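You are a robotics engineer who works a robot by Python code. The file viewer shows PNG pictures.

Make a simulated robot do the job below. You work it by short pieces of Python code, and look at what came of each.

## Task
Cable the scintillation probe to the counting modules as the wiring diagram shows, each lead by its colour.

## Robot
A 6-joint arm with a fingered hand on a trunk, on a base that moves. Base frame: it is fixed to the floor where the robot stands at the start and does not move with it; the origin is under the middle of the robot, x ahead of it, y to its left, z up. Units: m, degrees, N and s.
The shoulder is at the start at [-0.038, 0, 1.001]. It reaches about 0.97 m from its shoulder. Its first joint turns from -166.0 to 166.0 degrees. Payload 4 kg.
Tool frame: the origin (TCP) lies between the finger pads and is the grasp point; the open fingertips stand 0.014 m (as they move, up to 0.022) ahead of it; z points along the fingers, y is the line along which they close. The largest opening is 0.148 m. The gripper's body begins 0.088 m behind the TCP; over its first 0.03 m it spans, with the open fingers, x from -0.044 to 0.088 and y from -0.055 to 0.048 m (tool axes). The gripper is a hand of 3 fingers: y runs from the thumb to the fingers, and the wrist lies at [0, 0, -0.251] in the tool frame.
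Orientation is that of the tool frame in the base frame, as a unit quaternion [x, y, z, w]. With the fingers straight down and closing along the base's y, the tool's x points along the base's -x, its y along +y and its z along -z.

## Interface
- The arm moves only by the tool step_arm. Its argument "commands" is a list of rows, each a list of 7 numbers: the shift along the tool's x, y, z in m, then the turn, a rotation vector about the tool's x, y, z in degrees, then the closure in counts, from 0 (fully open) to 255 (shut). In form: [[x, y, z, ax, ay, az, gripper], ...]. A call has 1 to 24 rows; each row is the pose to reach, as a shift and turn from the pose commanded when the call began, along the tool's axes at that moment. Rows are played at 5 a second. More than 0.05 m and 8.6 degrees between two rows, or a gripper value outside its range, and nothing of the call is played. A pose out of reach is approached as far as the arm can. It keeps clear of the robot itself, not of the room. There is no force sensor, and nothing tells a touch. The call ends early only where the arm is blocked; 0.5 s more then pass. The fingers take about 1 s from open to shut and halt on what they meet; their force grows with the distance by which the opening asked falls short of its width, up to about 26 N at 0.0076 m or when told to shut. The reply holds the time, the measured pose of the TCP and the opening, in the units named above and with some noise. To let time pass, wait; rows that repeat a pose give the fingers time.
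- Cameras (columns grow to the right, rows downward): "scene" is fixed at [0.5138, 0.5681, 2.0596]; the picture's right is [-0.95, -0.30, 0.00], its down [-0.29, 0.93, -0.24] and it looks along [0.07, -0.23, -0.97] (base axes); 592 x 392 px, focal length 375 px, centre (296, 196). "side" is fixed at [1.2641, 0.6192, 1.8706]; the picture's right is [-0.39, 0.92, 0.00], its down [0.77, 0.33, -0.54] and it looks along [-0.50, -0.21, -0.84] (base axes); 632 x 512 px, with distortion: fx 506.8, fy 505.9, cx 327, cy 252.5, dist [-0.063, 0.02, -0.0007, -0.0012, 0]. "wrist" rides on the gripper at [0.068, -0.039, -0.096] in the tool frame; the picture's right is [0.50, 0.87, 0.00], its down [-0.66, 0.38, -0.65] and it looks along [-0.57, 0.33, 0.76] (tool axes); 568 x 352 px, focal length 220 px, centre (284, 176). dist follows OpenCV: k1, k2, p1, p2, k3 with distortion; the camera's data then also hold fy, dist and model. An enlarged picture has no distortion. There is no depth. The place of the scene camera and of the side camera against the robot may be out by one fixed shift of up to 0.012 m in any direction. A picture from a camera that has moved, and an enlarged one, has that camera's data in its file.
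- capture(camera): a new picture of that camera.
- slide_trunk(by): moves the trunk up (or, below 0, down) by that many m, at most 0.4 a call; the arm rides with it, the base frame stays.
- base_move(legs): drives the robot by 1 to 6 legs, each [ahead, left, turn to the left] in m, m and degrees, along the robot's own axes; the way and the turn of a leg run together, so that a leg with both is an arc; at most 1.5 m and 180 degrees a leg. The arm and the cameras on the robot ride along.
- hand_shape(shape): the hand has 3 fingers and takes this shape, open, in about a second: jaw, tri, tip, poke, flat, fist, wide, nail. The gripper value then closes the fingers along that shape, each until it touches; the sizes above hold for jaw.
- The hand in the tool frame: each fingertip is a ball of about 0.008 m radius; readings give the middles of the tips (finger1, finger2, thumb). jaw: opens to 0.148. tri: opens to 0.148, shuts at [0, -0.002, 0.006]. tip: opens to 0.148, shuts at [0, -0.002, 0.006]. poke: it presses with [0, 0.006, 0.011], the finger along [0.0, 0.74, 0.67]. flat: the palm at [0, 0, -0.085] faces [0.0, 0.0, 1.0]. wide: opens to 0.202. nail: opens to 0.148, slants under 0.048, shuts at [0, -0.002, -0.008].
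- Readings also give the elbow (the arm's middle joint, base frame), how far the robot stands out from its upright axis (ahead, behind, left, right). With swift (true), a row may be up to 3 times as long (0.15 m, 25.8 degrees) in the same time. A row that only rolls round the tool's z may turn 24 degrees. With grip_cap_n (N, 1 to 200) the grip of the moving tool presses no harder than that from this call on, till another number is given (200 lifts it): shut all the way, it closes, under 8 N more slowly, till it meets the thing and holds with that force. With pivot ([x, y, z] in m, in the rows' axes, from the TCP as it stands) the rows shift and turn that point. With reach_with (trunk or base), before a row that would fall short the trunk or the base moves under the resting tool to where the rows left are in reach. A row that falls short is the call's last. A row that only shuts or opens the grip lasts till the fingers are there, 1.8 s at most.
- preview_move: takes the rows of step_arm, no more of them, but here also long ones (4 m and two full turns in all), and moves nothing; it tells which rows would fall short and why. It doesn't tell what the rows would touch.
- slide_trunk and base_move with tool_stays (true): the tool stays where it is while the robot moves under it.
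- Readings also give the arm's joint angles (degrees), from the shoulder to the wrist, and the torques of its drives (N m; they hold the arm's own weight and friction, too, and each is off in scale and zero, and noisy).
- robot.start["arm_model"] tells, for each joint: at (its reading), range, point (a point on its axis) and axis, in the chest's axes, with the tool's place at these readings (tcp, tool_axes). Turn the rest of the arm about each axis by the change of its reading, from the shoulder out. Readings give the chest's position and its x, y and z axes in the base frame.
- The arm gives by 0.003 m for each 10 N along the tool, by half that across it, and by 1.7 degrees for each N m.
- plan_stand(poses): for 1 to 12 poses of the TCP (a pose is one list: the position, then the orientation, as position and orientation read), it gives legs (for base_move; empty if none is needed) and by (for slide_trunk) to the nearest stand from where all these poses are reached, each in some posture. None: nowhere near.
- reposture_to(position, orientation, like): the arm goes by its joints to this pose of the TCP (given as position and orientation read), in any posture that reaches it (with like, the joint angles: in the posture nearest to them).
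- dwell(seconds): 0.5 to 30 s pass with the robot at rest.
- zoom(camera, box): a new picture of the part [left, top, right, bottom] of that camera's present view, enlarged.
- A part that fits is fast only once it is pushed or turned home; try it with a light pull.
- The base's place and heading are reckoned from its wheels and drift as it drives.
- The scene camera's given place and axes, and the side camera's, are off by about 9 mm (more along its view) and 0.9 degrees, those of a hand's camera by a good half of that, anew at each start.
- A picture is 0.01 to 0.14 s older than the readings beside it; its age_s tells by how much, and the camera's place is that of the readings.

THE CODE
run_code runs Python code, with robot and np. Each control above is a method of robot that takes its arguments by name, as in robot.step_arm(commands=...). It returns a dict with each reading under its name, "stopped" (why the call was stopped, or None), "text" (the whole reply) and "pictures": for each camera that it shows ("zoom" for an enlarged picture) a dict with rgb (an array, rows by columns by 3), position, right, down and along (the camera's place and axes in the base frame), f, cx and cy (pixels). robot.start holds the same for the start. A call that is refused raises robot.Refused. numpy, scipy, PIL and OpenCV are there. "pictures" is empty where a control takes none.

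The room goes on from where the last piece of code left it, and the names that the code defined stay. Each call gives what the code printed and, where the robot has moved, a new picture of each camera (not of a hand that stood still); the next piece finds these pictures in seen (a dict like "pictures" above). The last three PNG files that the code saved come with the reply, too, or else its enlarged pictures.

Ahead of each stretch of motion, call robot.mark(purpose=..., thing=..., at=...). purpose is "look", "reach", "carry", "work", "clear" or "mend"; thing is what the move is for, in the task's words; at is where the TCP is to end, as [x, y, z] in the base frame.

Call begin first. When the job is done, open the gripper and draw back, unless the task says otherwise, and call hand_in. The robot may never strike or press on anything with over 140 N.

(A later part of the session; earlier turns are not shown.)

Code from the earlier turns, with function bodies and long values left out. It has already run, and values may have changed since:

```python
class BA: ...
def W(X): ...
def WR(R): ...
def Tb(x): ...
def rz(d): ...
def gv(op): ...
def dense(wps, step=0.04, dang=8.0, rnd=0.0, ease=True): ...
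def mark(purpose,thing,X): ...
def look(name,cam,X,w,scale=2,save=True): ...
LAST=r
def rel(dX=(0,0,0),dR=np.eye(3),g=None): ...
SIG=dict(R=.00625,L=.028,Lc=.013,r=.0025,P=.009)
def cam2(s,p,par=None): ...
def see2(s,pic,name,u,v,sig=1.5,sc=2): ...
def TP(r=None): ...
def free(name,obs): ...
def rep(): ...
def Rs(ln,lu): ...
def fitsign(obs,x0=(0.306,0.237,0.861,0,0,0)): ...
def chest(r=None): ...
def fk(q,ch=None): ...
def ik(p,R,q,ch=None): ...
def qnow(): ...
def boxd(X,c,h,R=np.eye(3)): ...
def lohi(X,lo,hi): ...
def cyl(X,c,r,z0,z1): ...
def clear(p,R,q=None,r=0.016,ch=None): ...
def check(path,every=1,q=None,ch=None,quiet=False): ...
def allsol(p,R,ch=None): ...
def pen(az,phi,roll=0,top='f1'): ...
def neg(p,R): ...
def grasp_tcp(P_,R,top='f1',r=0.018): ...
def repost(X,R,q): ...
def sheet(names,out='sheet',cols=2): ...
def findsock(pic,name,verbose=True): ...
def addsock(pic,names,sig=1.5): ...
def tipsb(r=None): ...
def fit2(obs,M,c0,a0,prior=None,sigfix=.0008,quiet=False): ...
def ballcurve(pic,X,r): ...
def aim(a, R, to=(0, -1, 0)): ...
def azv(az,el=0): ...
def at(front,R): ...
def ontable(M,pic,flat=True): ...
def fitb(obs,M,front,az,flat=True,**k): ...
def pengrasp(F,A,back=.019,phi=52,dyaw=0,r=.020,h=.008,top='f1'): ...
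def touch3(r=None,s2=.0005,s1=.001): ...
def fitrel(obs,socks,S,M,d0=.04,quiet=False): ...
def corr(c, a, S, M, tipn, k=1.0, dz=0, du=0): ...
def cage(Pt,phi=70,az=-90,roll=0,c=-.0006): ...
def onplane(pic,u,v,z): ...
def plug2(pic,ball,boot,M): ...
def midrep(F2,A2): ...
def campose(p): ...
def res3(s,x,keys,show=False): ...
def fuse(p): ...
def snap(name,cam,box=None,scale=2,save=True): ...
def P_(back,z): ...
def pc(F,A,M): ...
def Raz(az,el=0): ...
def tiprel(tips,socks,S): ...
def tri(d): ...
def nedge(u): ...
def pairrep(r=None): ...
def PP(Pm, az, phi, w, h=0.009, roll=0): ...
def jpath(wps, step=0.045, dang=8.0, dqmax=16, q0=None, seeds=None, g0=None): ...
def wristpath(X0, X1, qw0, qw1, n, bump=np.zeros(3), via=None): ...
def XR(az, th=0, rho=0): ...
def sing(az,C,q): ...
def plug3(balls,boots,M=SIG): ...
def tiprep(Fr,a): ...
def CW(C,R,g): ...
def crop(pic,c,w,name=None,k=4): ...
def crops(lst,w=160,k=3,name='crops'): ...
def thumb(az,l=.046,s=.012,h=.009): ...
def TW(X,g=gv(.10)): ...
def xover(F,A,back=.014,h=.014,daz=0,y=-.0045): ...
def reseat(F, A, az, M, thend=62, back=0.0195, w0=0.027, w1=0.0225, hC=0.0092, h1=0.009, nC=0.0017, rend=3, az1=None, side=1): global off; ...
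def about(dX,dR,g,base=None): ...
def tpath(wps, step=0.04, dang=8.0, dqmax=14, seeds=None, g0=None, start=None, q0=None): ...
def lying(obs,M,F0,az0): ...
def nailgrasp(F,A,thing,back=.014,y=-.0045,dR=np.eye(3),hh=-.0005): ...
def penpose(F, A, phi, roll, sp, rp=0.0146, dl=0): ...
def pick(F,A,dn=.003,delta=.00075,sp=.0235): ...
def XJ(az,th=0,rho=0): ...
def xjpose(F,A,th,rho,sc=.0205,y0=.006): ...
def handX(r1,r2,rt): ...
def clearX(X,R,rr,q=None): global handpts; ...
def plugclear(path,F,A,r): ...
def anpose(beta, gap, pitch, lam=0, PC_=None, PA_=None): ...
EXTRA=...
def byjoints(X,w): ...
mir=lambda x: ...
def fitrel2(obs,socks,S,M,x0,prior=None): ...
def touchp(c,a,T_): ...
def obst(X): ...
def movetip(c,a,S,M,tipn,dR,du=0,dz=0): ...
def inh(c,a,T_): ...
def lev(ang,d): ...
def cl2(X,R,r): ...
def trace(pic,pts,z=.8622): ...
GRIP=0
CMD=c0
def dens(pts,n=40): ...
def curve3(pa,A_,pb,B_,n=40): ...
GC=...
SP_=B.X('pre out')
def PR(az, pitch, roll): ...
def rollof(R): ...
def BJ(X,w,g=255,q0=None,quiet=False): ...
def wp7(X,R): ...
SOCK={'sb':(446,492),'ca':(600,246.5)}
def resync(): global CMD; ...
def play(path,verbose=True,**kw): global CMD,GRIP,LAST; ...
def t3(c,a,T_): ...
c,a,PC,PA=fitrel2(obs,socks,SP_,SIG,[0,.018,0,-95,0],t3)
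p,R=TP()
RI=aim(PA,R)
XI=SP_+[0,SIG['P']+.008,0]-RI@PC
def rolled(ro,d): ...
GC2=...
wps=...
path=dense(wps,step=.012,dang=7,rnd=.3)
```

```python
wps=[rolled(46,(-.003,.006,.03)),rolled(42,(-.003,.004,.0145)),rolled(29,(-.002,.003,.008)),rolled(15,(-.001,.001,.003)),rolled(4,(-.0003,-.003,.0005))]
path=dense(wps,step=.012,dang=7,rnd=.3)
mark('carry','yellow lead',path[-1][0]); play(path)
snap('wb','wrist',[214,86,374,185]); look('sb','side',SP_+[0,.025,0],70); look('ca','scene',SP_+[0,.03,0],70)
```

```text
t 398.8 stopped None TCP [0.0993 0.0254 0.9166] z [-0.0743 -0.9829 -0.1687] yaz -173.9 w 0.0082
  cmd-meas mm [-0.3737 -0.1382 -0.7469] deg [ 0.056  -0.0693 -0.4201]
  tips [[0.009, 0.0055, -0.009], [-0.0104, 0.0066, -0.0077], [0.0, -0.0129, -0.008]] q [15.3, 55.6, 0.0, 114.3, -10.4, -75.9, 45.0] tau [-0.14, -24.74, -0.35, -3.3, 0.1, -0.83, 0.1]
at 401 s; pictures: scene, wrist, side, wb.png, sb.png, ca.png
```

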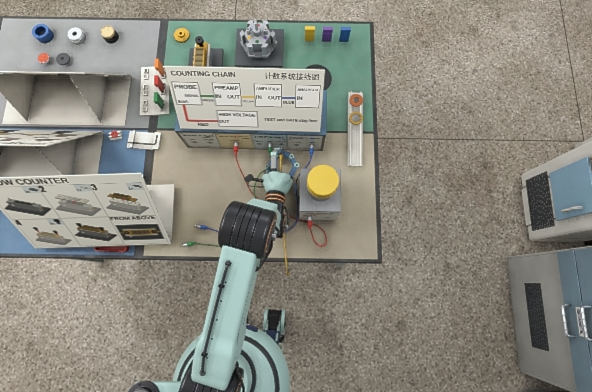

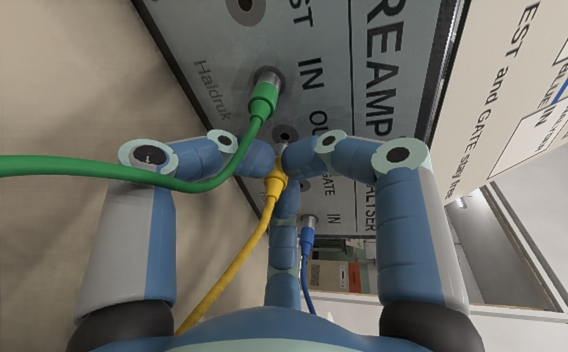

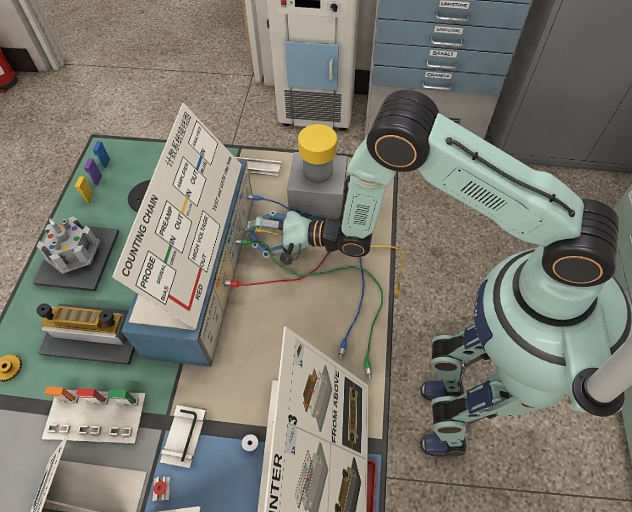

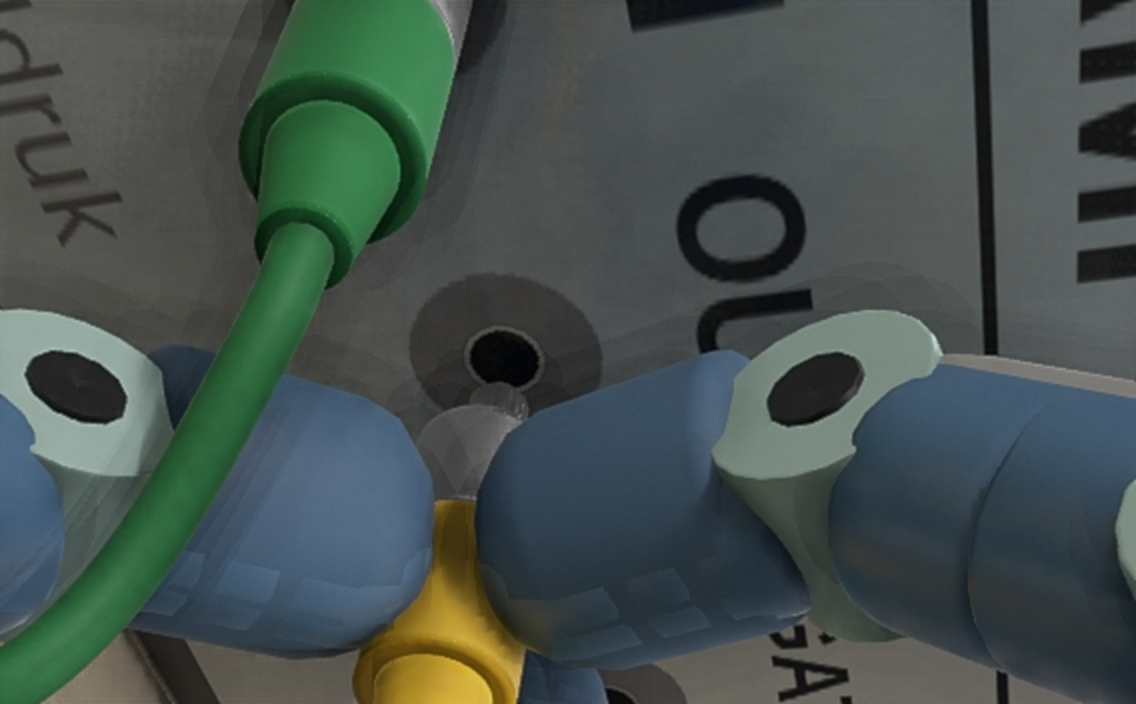

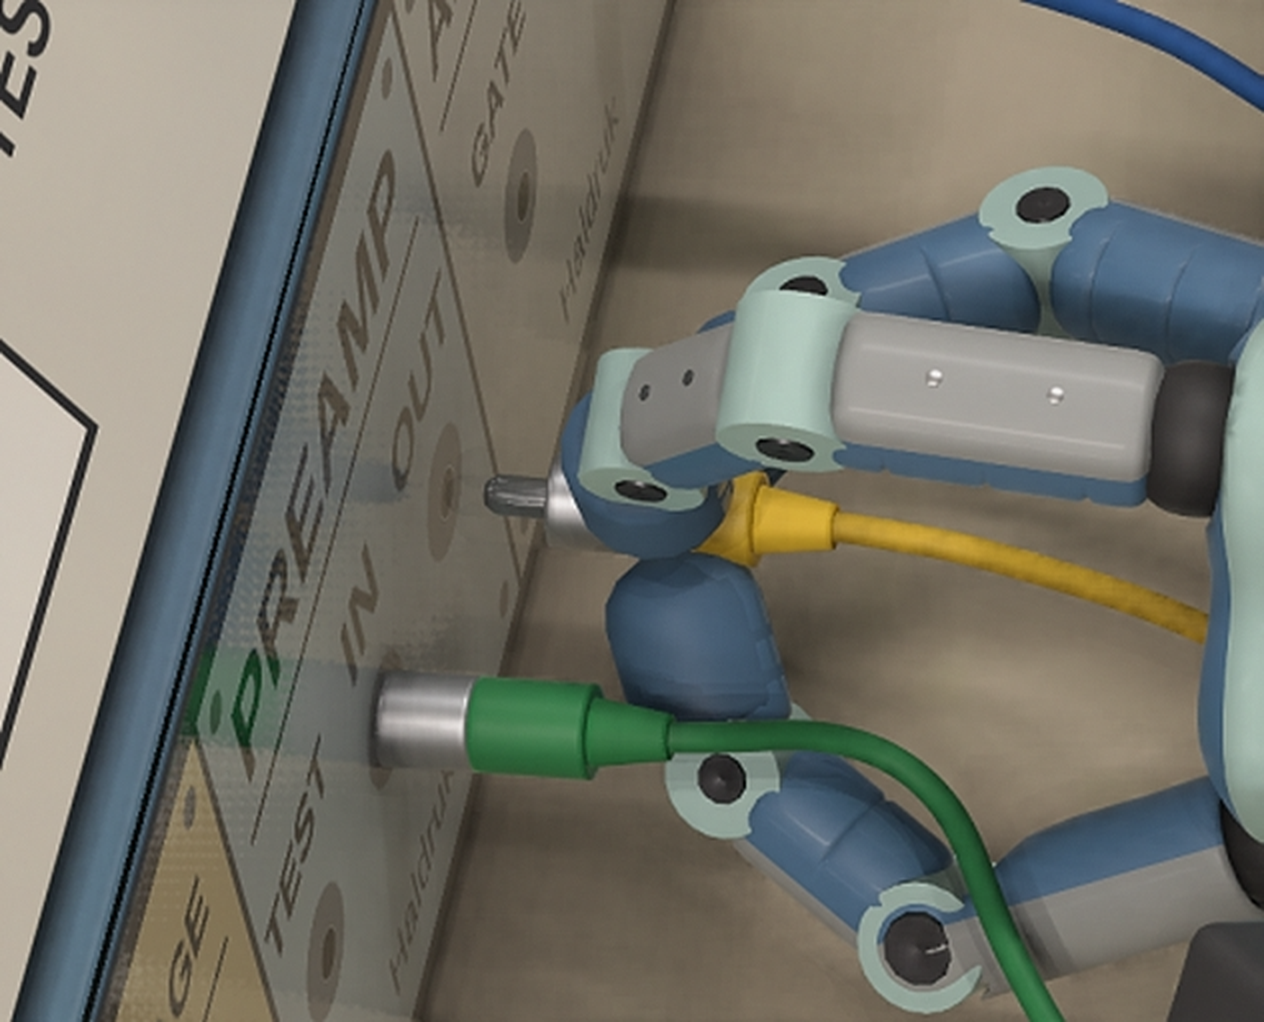

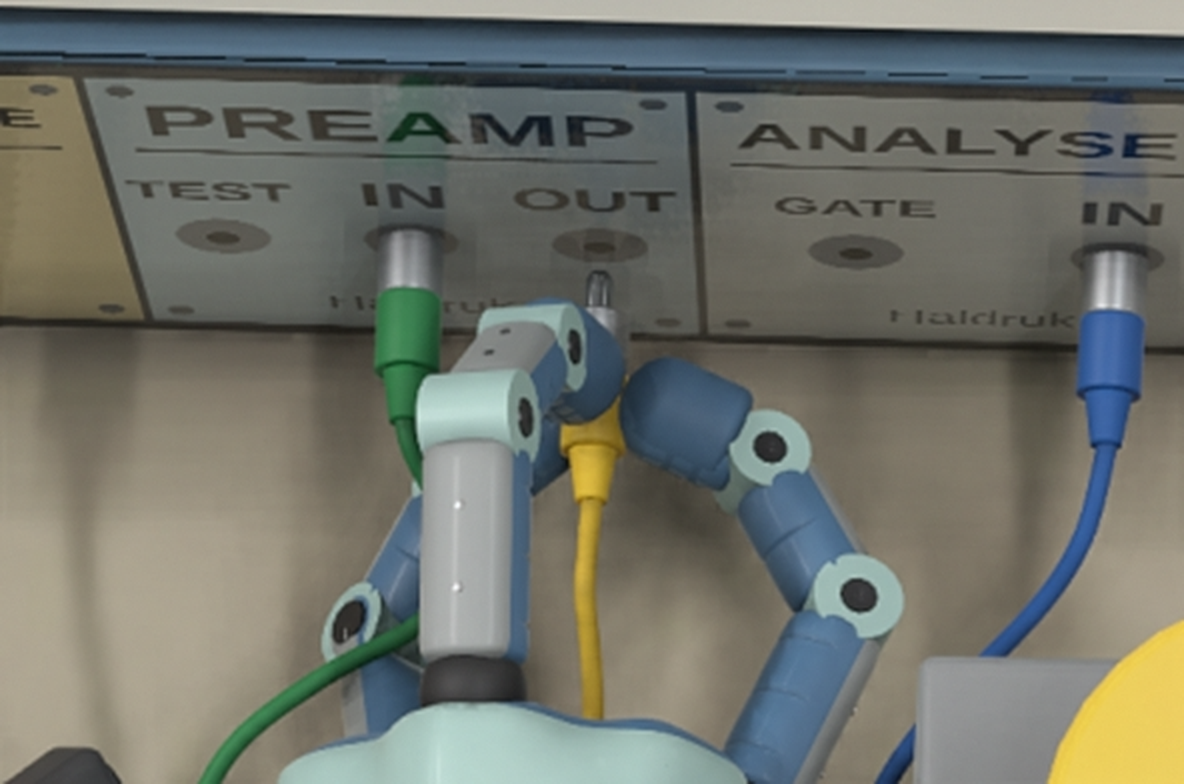

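```python
obs=[('wb','body',354,680),('wb','body',523,685),('wb','body',418,440),('wb','ball',499,410),('wb','col',455,499),('wb','rear',435,642),('wb','front',470,406),
     ('sb','body',745,473),('sb','body',745,565),('sb','body',565,545),('sb','ball',503,494),('sb','rear',752,520),('sb','front',547,510),('sb','boot',835,525),
     ('ca','body',562,440),('ca','body',625,443),('ca','body',630,330),('ca','ball',599,282),('ca','rear',593,443),('ca','boot',591,499)]
socks={'wb':(SP_,(504,358)),'sb':(SP_,SOCK['sb']),'ca':(SP_,SOCK['ca'])}
c,a,PC,PA=fitrel2(obs,socks,SP_,SIG,[0,.014,0,-90,0],t3)
crops([('wb',(480,400)),('sb',(500,500)),('ca',(600,280))],w=140,k=4,name='crops')
```

```text
rel front [-0.1 14.5  0.8] tip [-0.1  5.7  0.8] az -89.8 el 0.1 sd [0.1 0.1 0.1 0.3 0.4] offs {'wb': array([ 0.2,  0.2, -0.9]), 'sb': array([ 0.5, -0.6, -0.2]), 'ca': array([ 0.2, -0.5,  0.2])}
 res [-0.5  0.4  0.7 -1.3  0.9  0.3 -0.7 -1.  -2.3 -2.4  0.4 -1.  -0.5  1.7 -0.1  0.  -1.4 -0.5  1.7 -0.1 -0.4 -1.4 -0.3 -0.1  1.9 -0.7 -1.3 -0.9  2.4 -0.9  1.6 -0.9 -0.8]
 tool [ 0.6 -0.4 11.5] [0.173 0.071 0.982] to z 10.8
   f1 along -18.3 toward tips -13.6 lateral 2.3;   f2 along -20.2 toward tips 3.8 lateral 10.7;   th along -20.1 toward tips 1.6 lateral -11.3;
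at 401 s; pictures: crops.png
```

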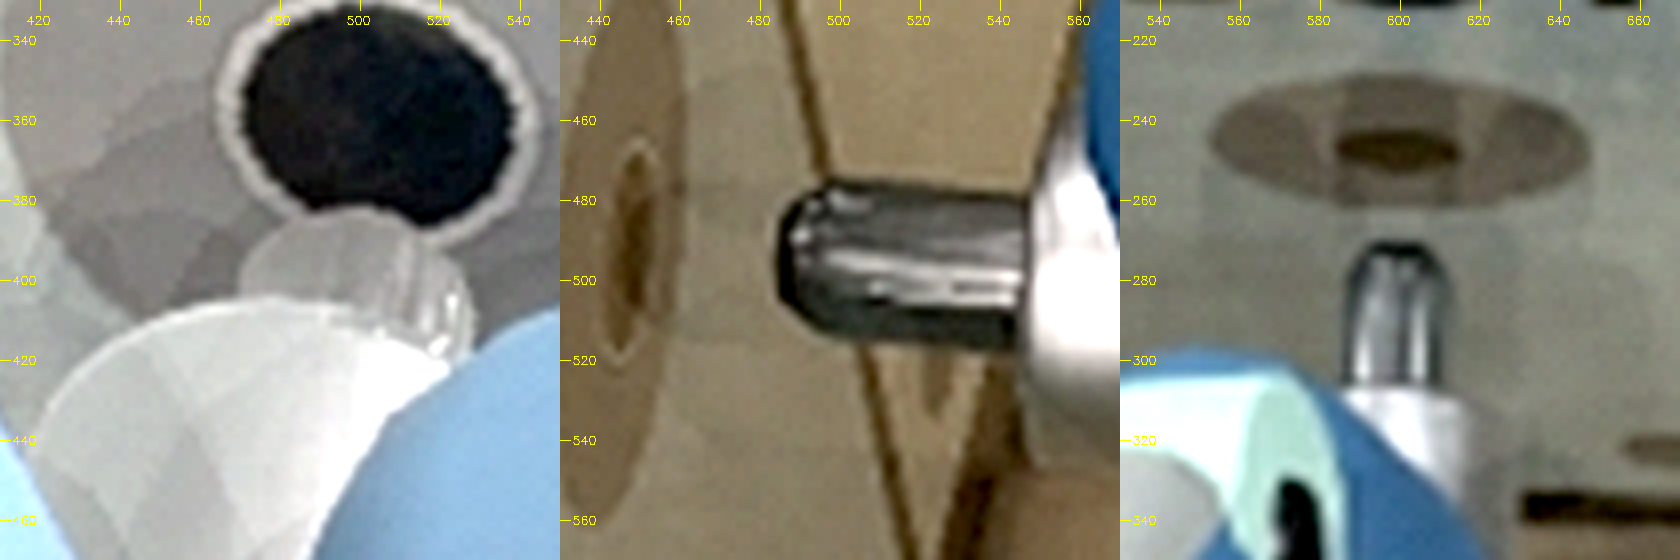

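```python
t0=np.array(LAST['joint torques']); p,R=TP()
mark('work','yellow lead',p+[0,-.0145,-.0006])
path=[rel([0.0001,-dn,-.0006]) for dn in (.003,.0065,.010,.0135,.017,.020,.0225)]
play(path,grip_cap_n=18); print(np.array(LAST['joint torques'])-t0)
snap('wb','wrist',[214,86,374,185]); look('sb','side',SP_+[0,.025,0],70); look('ca','scene',SP_+[0,.03,0],70)
```

```text
t 402.5 stopped None TCP [0.0997 0.01   0.9155] z [-0.0751 -0.9819 -0.1736] yaz -173.7 w 0.0086
  cmd-meas mm [-0.6842 -7.2112 -0.2469] deg [-0.225   0.0101 -0.3615]
  tips [[0.0077, 0.0041, -0.0102], [-0.0098, 0.0071, -0.0101], [0.0, -0.0118, -0.0089]] q [14.7, 56.3, 0.0, 111.0, -9.8, -73.1, 45.4] tau [-2.54, -28.07, -0.22, -6.91, 0.27, -1.22, 0.2]
[-2.4  -3.33  0.13 -3.61  0.17 -0.39  0.1 ]
at 403 s; pictures: scene, wrist, side, wb.png, sb.png, ca.png
```

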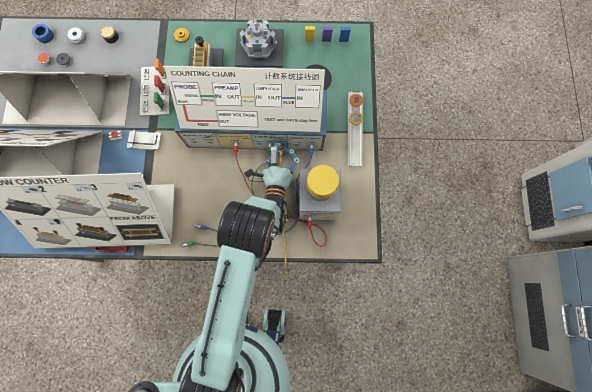

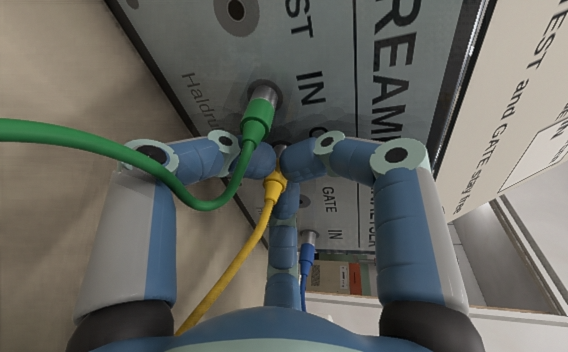

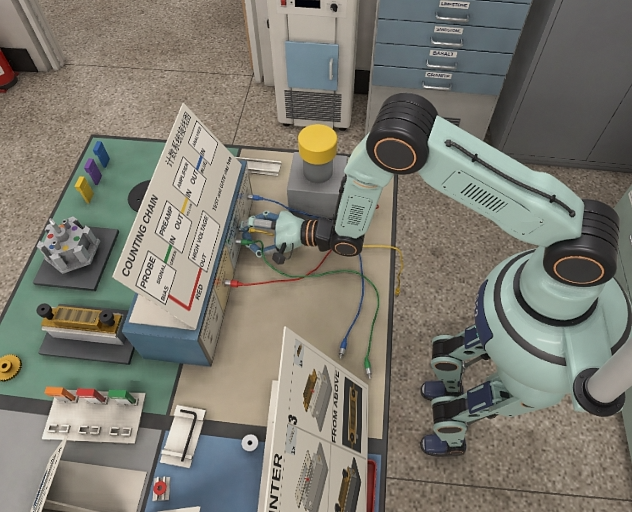

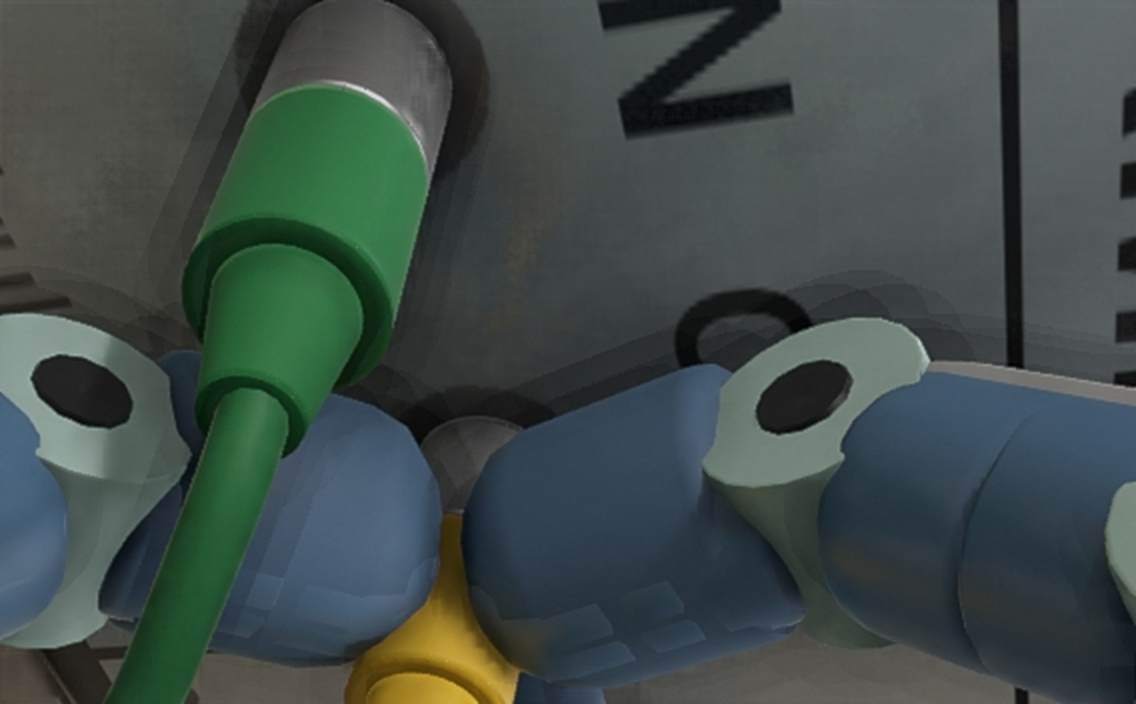

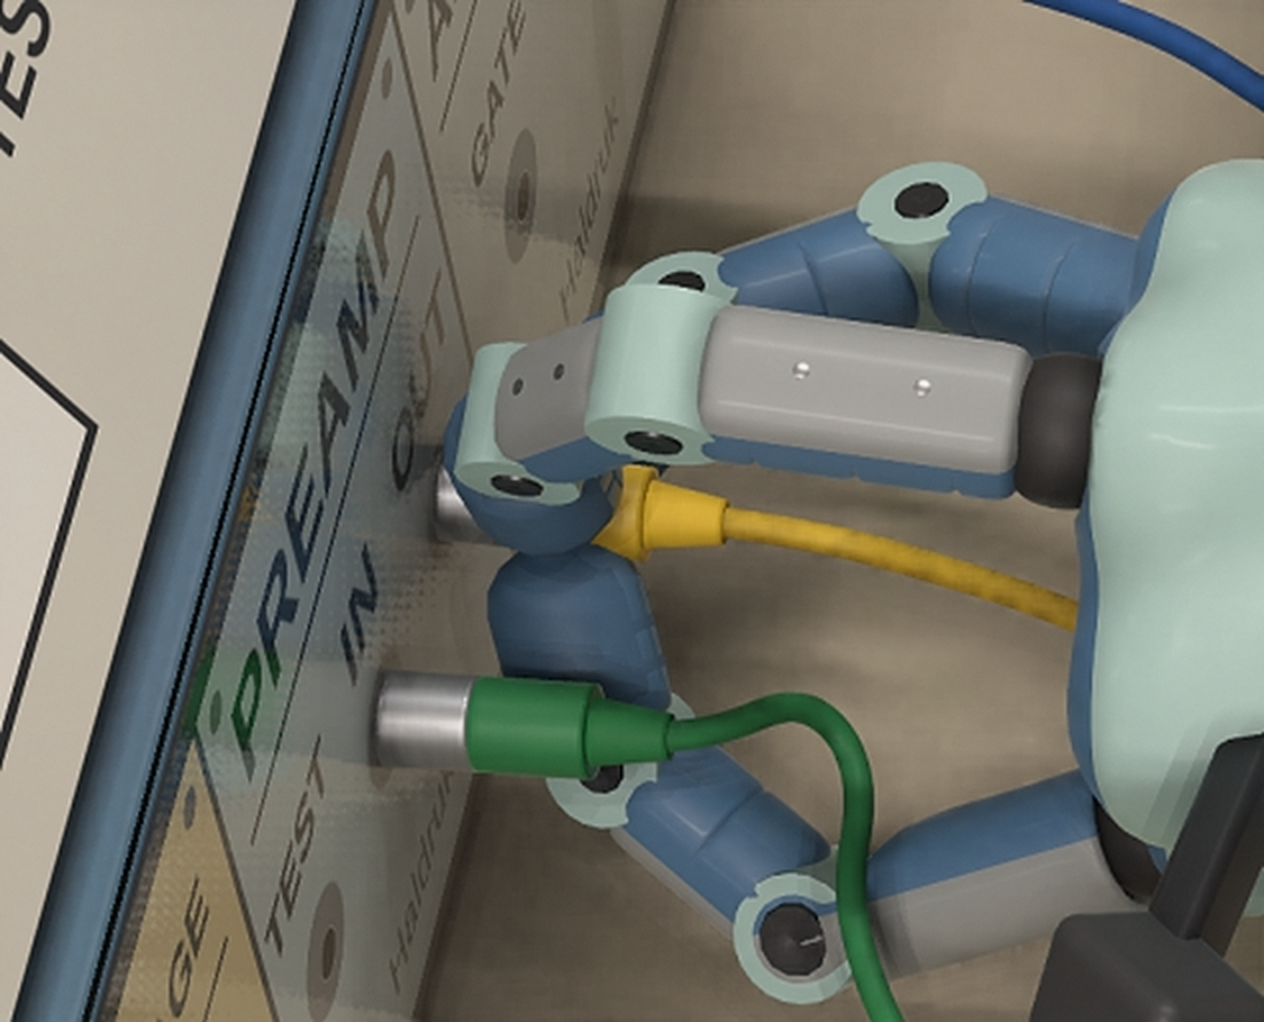

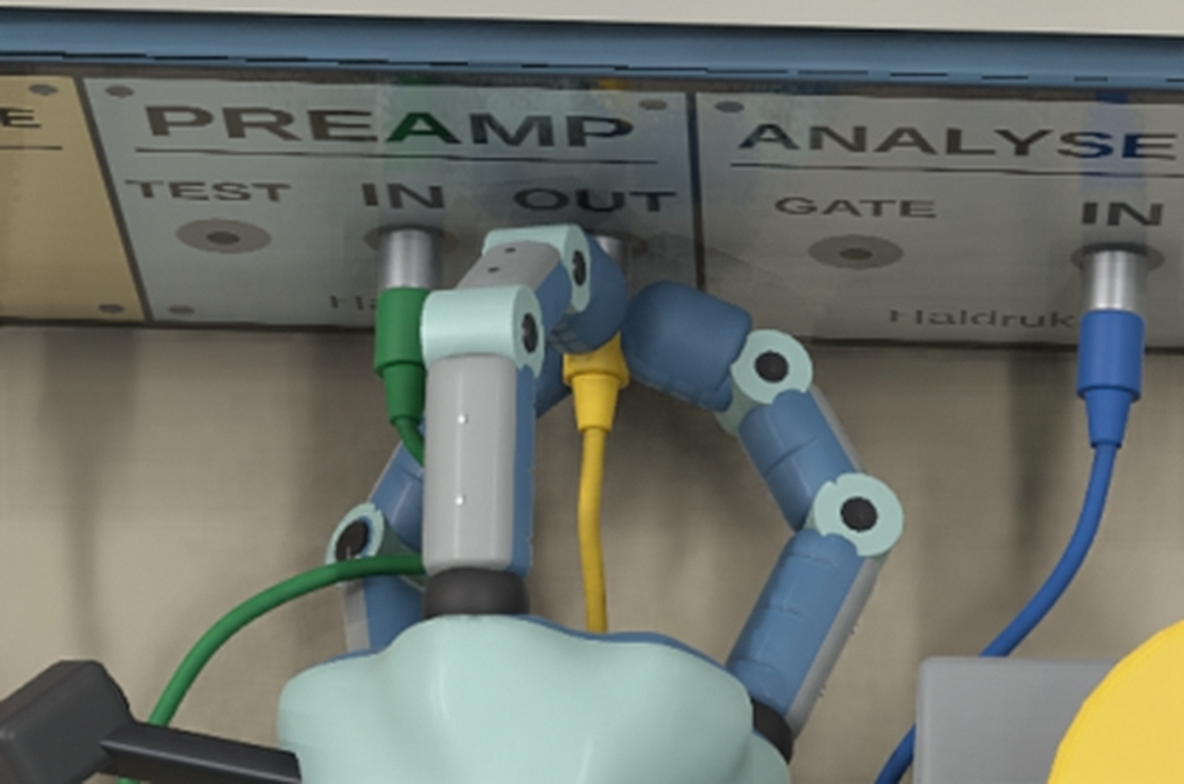

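```python
p,R=TP(); mark('work','yellow lead',p+[0,.002,0])
play([rel([0,.006,0]),rel([.0003,.0115,0])]); print(np.array(LAST['joint torques'])-t0)
look('sb','side',SP_+[0,.025,0],70)
```

```text
t 404.1 stopped None TCP [0.0988 0.0115 0.9159] z [-0.0719 -0.9827 -0.1706] yaz -173.7 w 0.0067
  cmd-meas mm [ 0.498   2.7553 -0.6469] deg [-0.0437  0.0385 -0.5422]
  tips [[0.008, 0.0039, -0.0084], [-0.0099, 0.0073, -0.0075], [-0.0004, -0.0122, -0.0072]] q [14.9, 56.1, 0.0, 111.7, -10.0, -74.0, 45.3] tau [1.07, -24.02, -0.4, -1.89, 0.5, -0.75, 0.12]
[ 1.21  0.72 -0.05  1.41  0.4   0.08  0.02]
at 404 s; pictures: scene, wrist, side, sb.png
```

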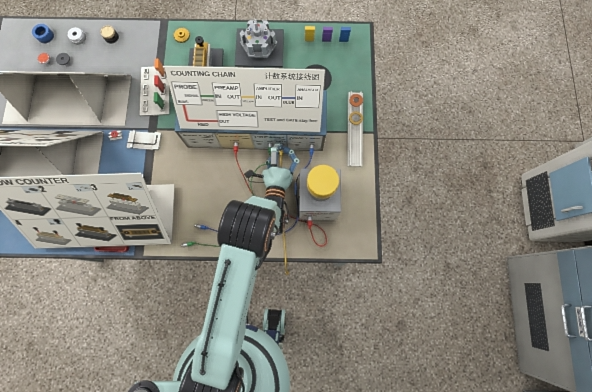

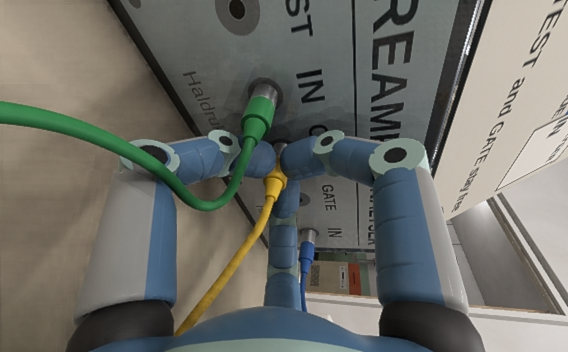

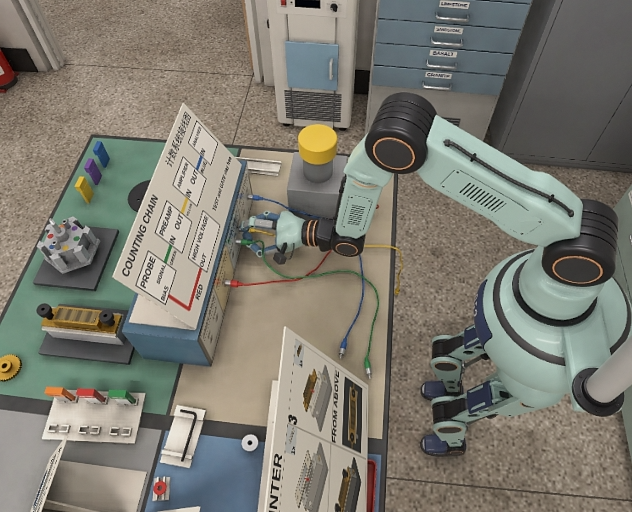

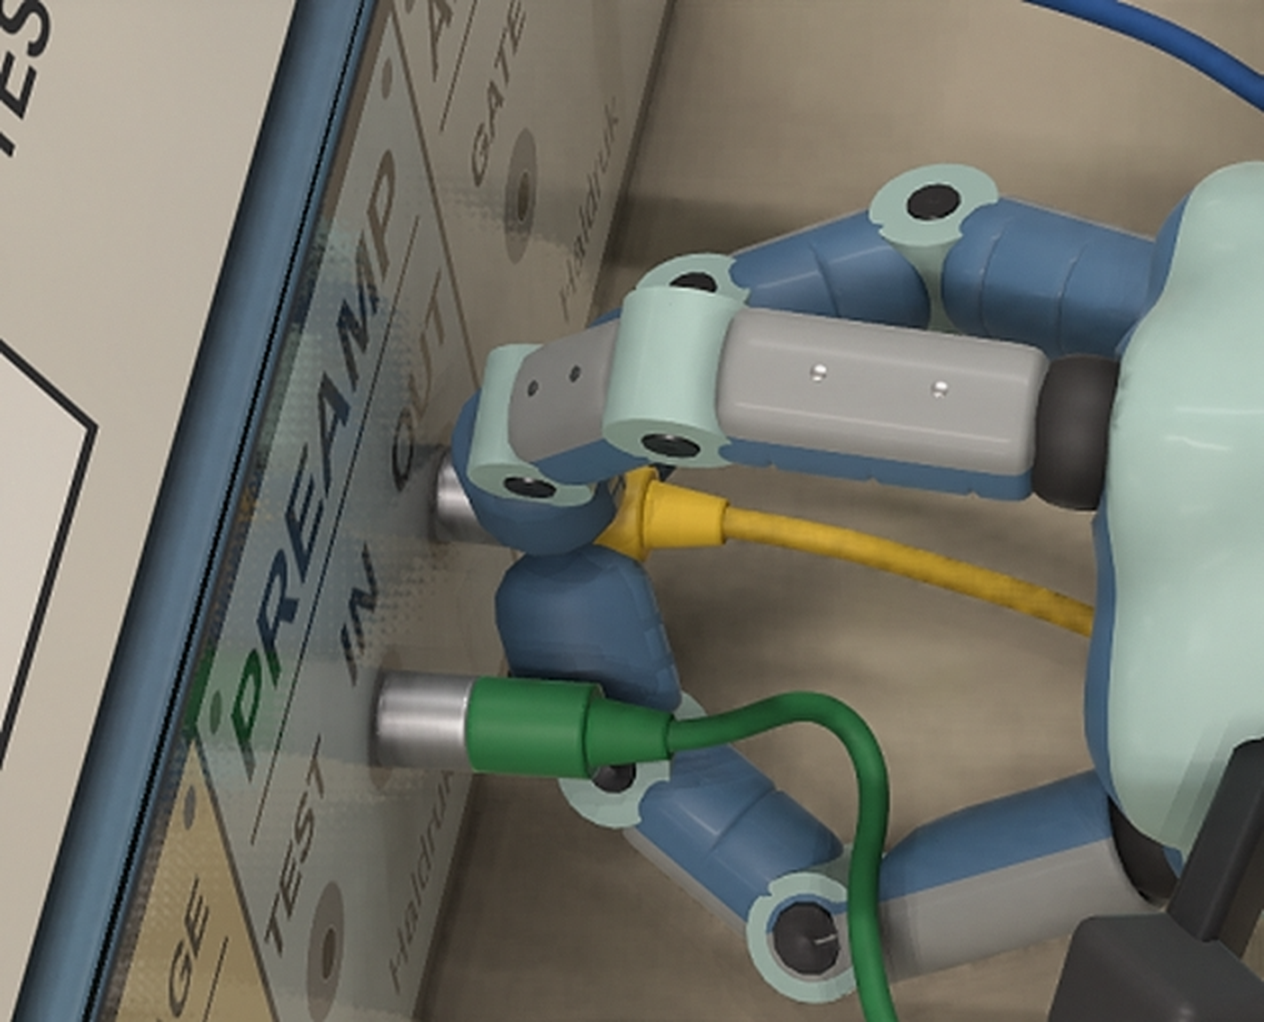

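```python
EXTRA['yellow']=(np.array([SP_+[0,n_,0] for n_ in np.arange(.004,.028,.004)]),.0063)
EXTRA['ycord']=(np.array([SP_+[-.01*max(0,n_-.06),n_,-.25*max(0,n_-.05)] for n_ in np.arange(.03,.2,.005)]),.003)
EXTRA['gcord']=(GC,.0023)
g=gv(.024)
def rolled(ro,d,g=255): return (XI+np.array(d),RI@rz(-ro),g)
print(Tb(CMD[0])-XI)
wps=[rolled(4,(0,-.0155,0),g),rolled(8,(0,0,.002),g),rolled(24,(.003,.016,.009),g),rolled(40,(.009,.02,.02),g),rolled(43,(.011,.022,.045),g),rolled(40,(.013,.03,.085),g)]
for X_,R_,_ in wps: print({k:v for k,v in clear(X_,R_,None,.02).items() if v[0]<15})
path=[wps[0],wps[0]]; c0=CMD; g0=GRIP; CMD=[W(wps[0][0]),WR(wps[0][1])]; GRIP=g; path+=dense(wps[1:],step=.016,dang=7.5,rnd=.4); CMD=c0; GRIP=g0
check(path,every=20)
```

```text
[ 0.0001 -0.014  -0.0001]
{'table': (5, 'f270'), 'bin': (6, 'f30'), 'green': (8, 'f270'), 'gcord': (-6, 'f270'), 'bcord': (11, 'palm'), 'yellow': (4, 'tip'), 'ycord': (-13, 'palm')}
{'table': (4, 'f270'), 'probe': (13, 'f150'), 'green': (9, 'f270'), 'gcord': (-1, 'f270'), 'bcord': (9, 'palm'), 'yellow': (7, 'tip'), 'ycord': (-7, 'palm')}
{'table': (3, 'f270'), 'probe': (9, 'f150'), 'gcord': (9, 'f270'), 'bcord': (4, 'f150'), 'ycord': (1, 'tip')}
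{'table': (9, 'f270'), 'gcord': (10, 'f270'), 'ycord': (1, 'f270')}
{'gcord': (4, 'f270'), 'ycord': (4, 'f270')}
{}
0 [0.099 0.013 0.915] [ 15.  56. 112. -10. -74.  45.] dq 0 
12 [0.112 0.058 1.   ] [ 15.  41. 127. -10. -74.   9.] dq 1 
rows 13 max dq 7 {'table': (3, 'f270', 4), 'bin': (6, 'f30', 0), 'diag': (32, 'f30', 0), 'probe': (9, 'f150', 5), 'sign': (226, 'cam', 6), 'green': (8, 'f270', 0), 'gcord': (-6, 'f270', 0), 'blue': (29, 'f150', 0), 'bcord': (4, 'f150', 4), 'yellow': (4, 'tip', 0), 'ycord': (-13, 'palm', 0)}
at 404 s; pictures: none, as the robot has not moved
```

```python
g=gv(.022)
wps=[rolled(4,(0,-.0155,.0003),g),rolled(7,(0,0,.003),g),rolled(23,(.003,.016,.011),g),rolled(40,(.009,.02,.022),g),rolled(43,(.011,.022,.045),g),rolled(40,(.013,.03,.085),g)]
path=[wps[0],wps[0]]; c0=CMD; g0=GRIP; CMD=[W(wps[0][0]),WR(wps[0][1])]; GRIP=g; path+=dense(wps[1:],step=.016,dang=7.5,rnd=.4); CMD=c0; GRIP=g0
mark('clear','yellow lead',path[-1][0]); play(path)
look('sb','side',SP_+[.02,.07,0],130); look('s4','side',[.09,.39,.72],140); look('s3','scene',[.09,.39,.72],90)
```

```text
t 407.4 stopped None TCP [0.1109 0.0582 1.0001] z [-0.0778 -0.9822 -0.171 ] yaz -130.2 w 0.0222
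  cmd-meas mm [1.3202 0.1345 0.2531] deg [-0.0477  0.324  -0.1512]
  tips [[0.0161, 0.0097, -0.008], [-0.0149, 0.0089, -0.0075], [0.0008, -0.0188, -0.008]] q [15.0, 41.3, 0.0, 126.6, -9.9, -73.9, 9.6] tau [-0.07, -21.14, -0.41, -2.77, 0.15, -0.79, 0.05]
at 407 s; pictures: scene, wrist, side, sb.png, s4.png, s3.png
```

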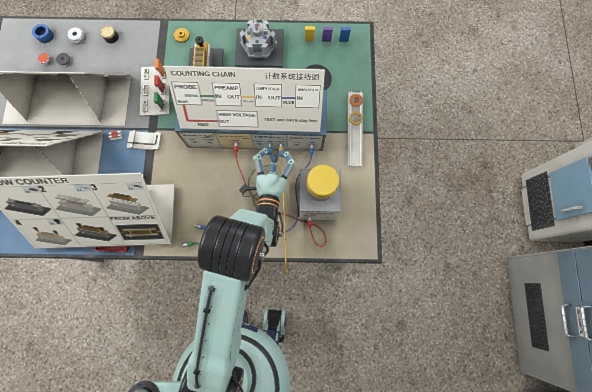

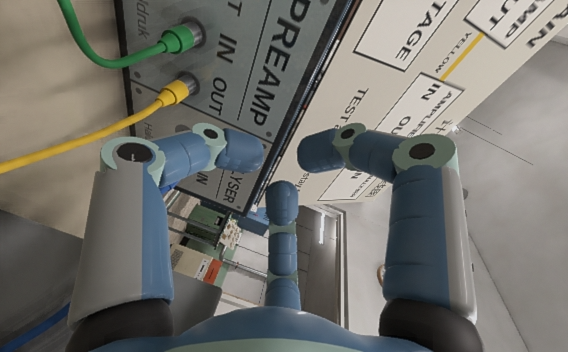

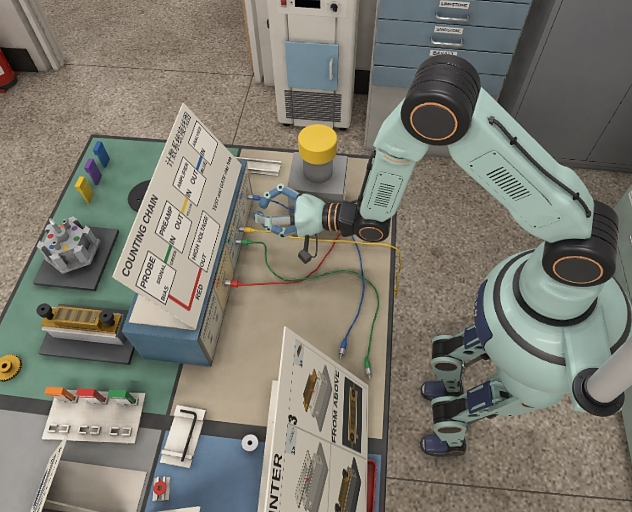

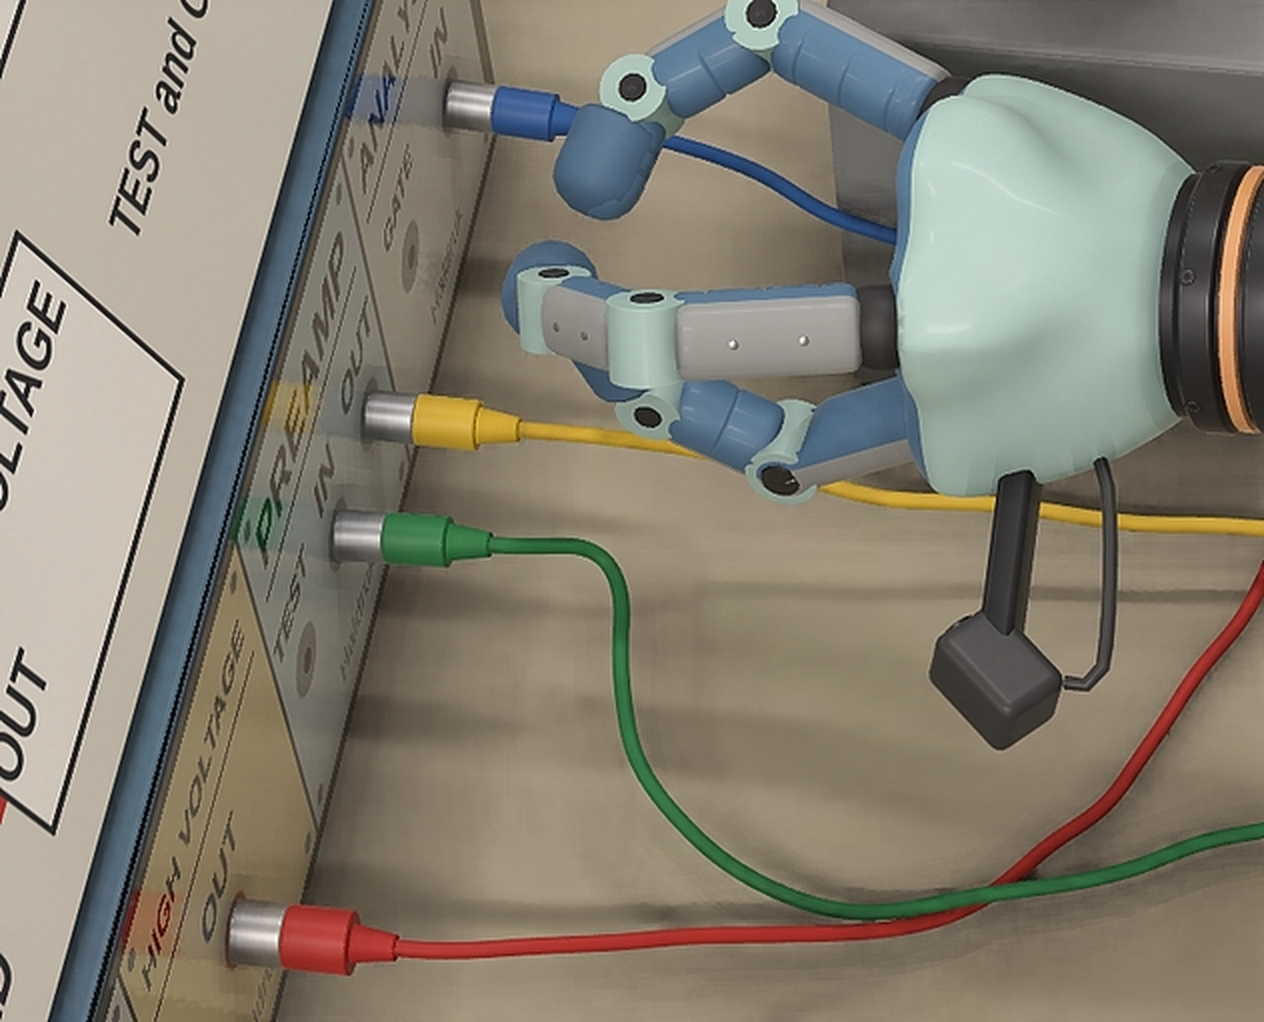

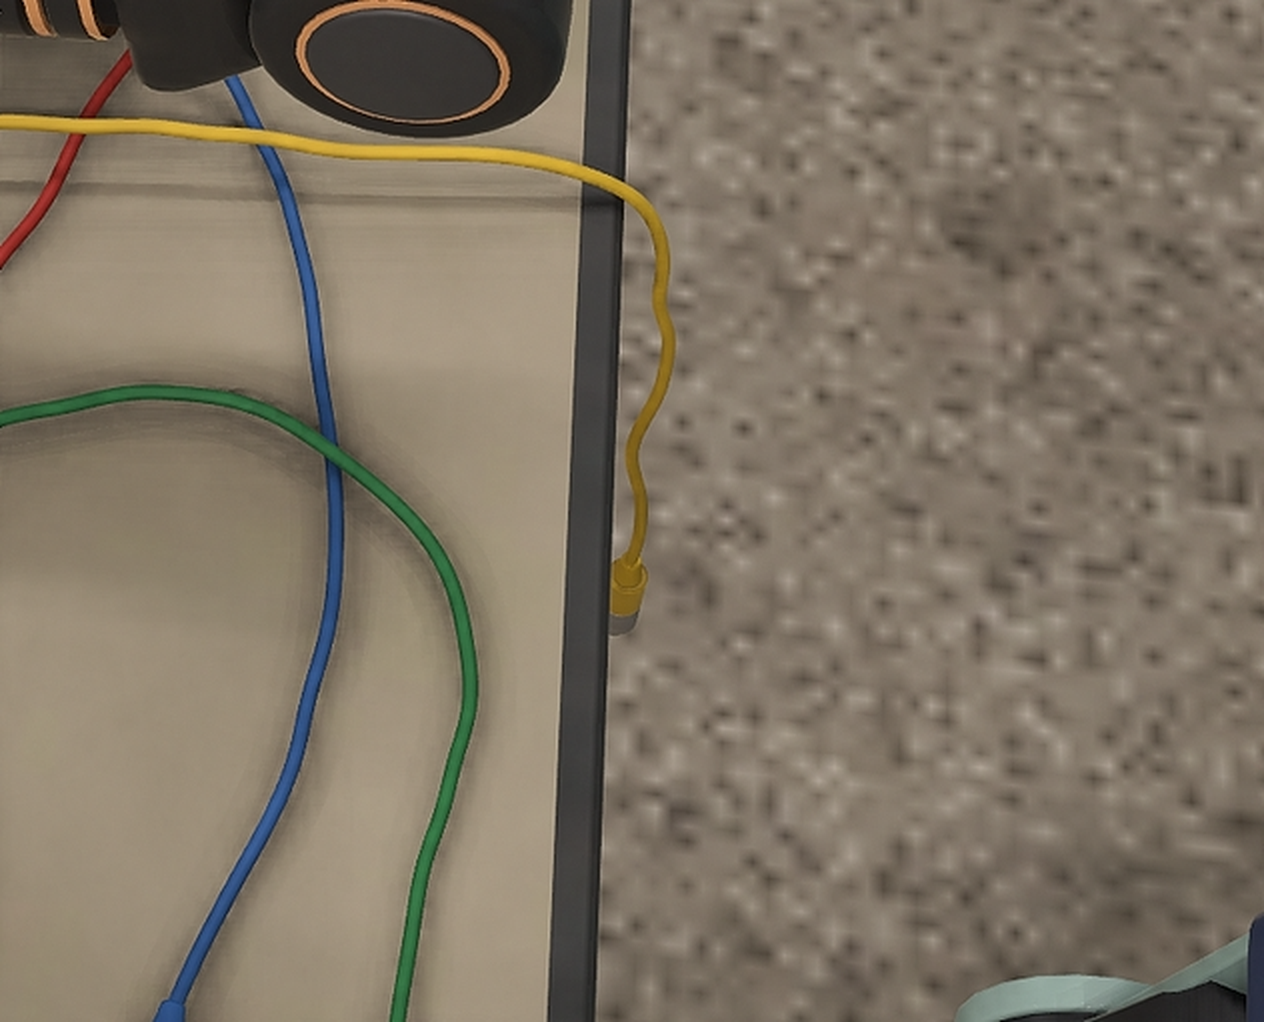

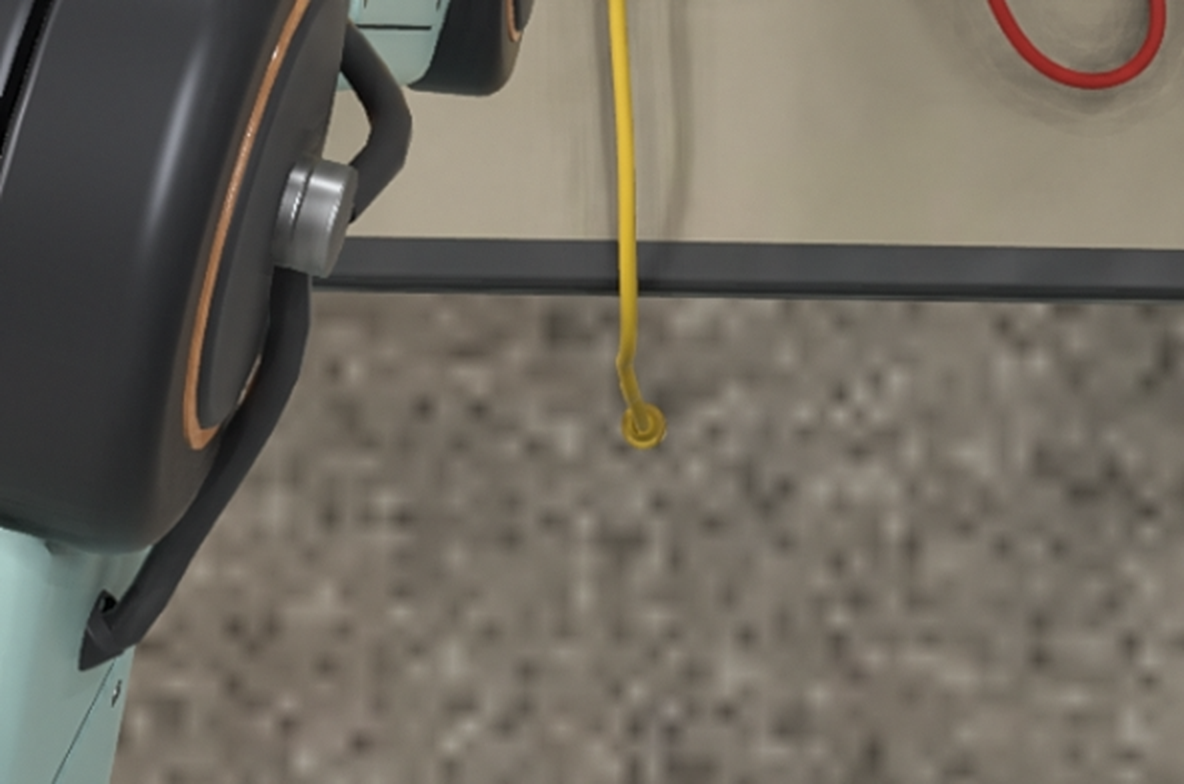

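```python
look('s4','side',[.09,.39,.66],50); look('s3','scene',[.085,.39,.66],40)
```

```text
at 407 s; pictures: s4.png, s3.png
```

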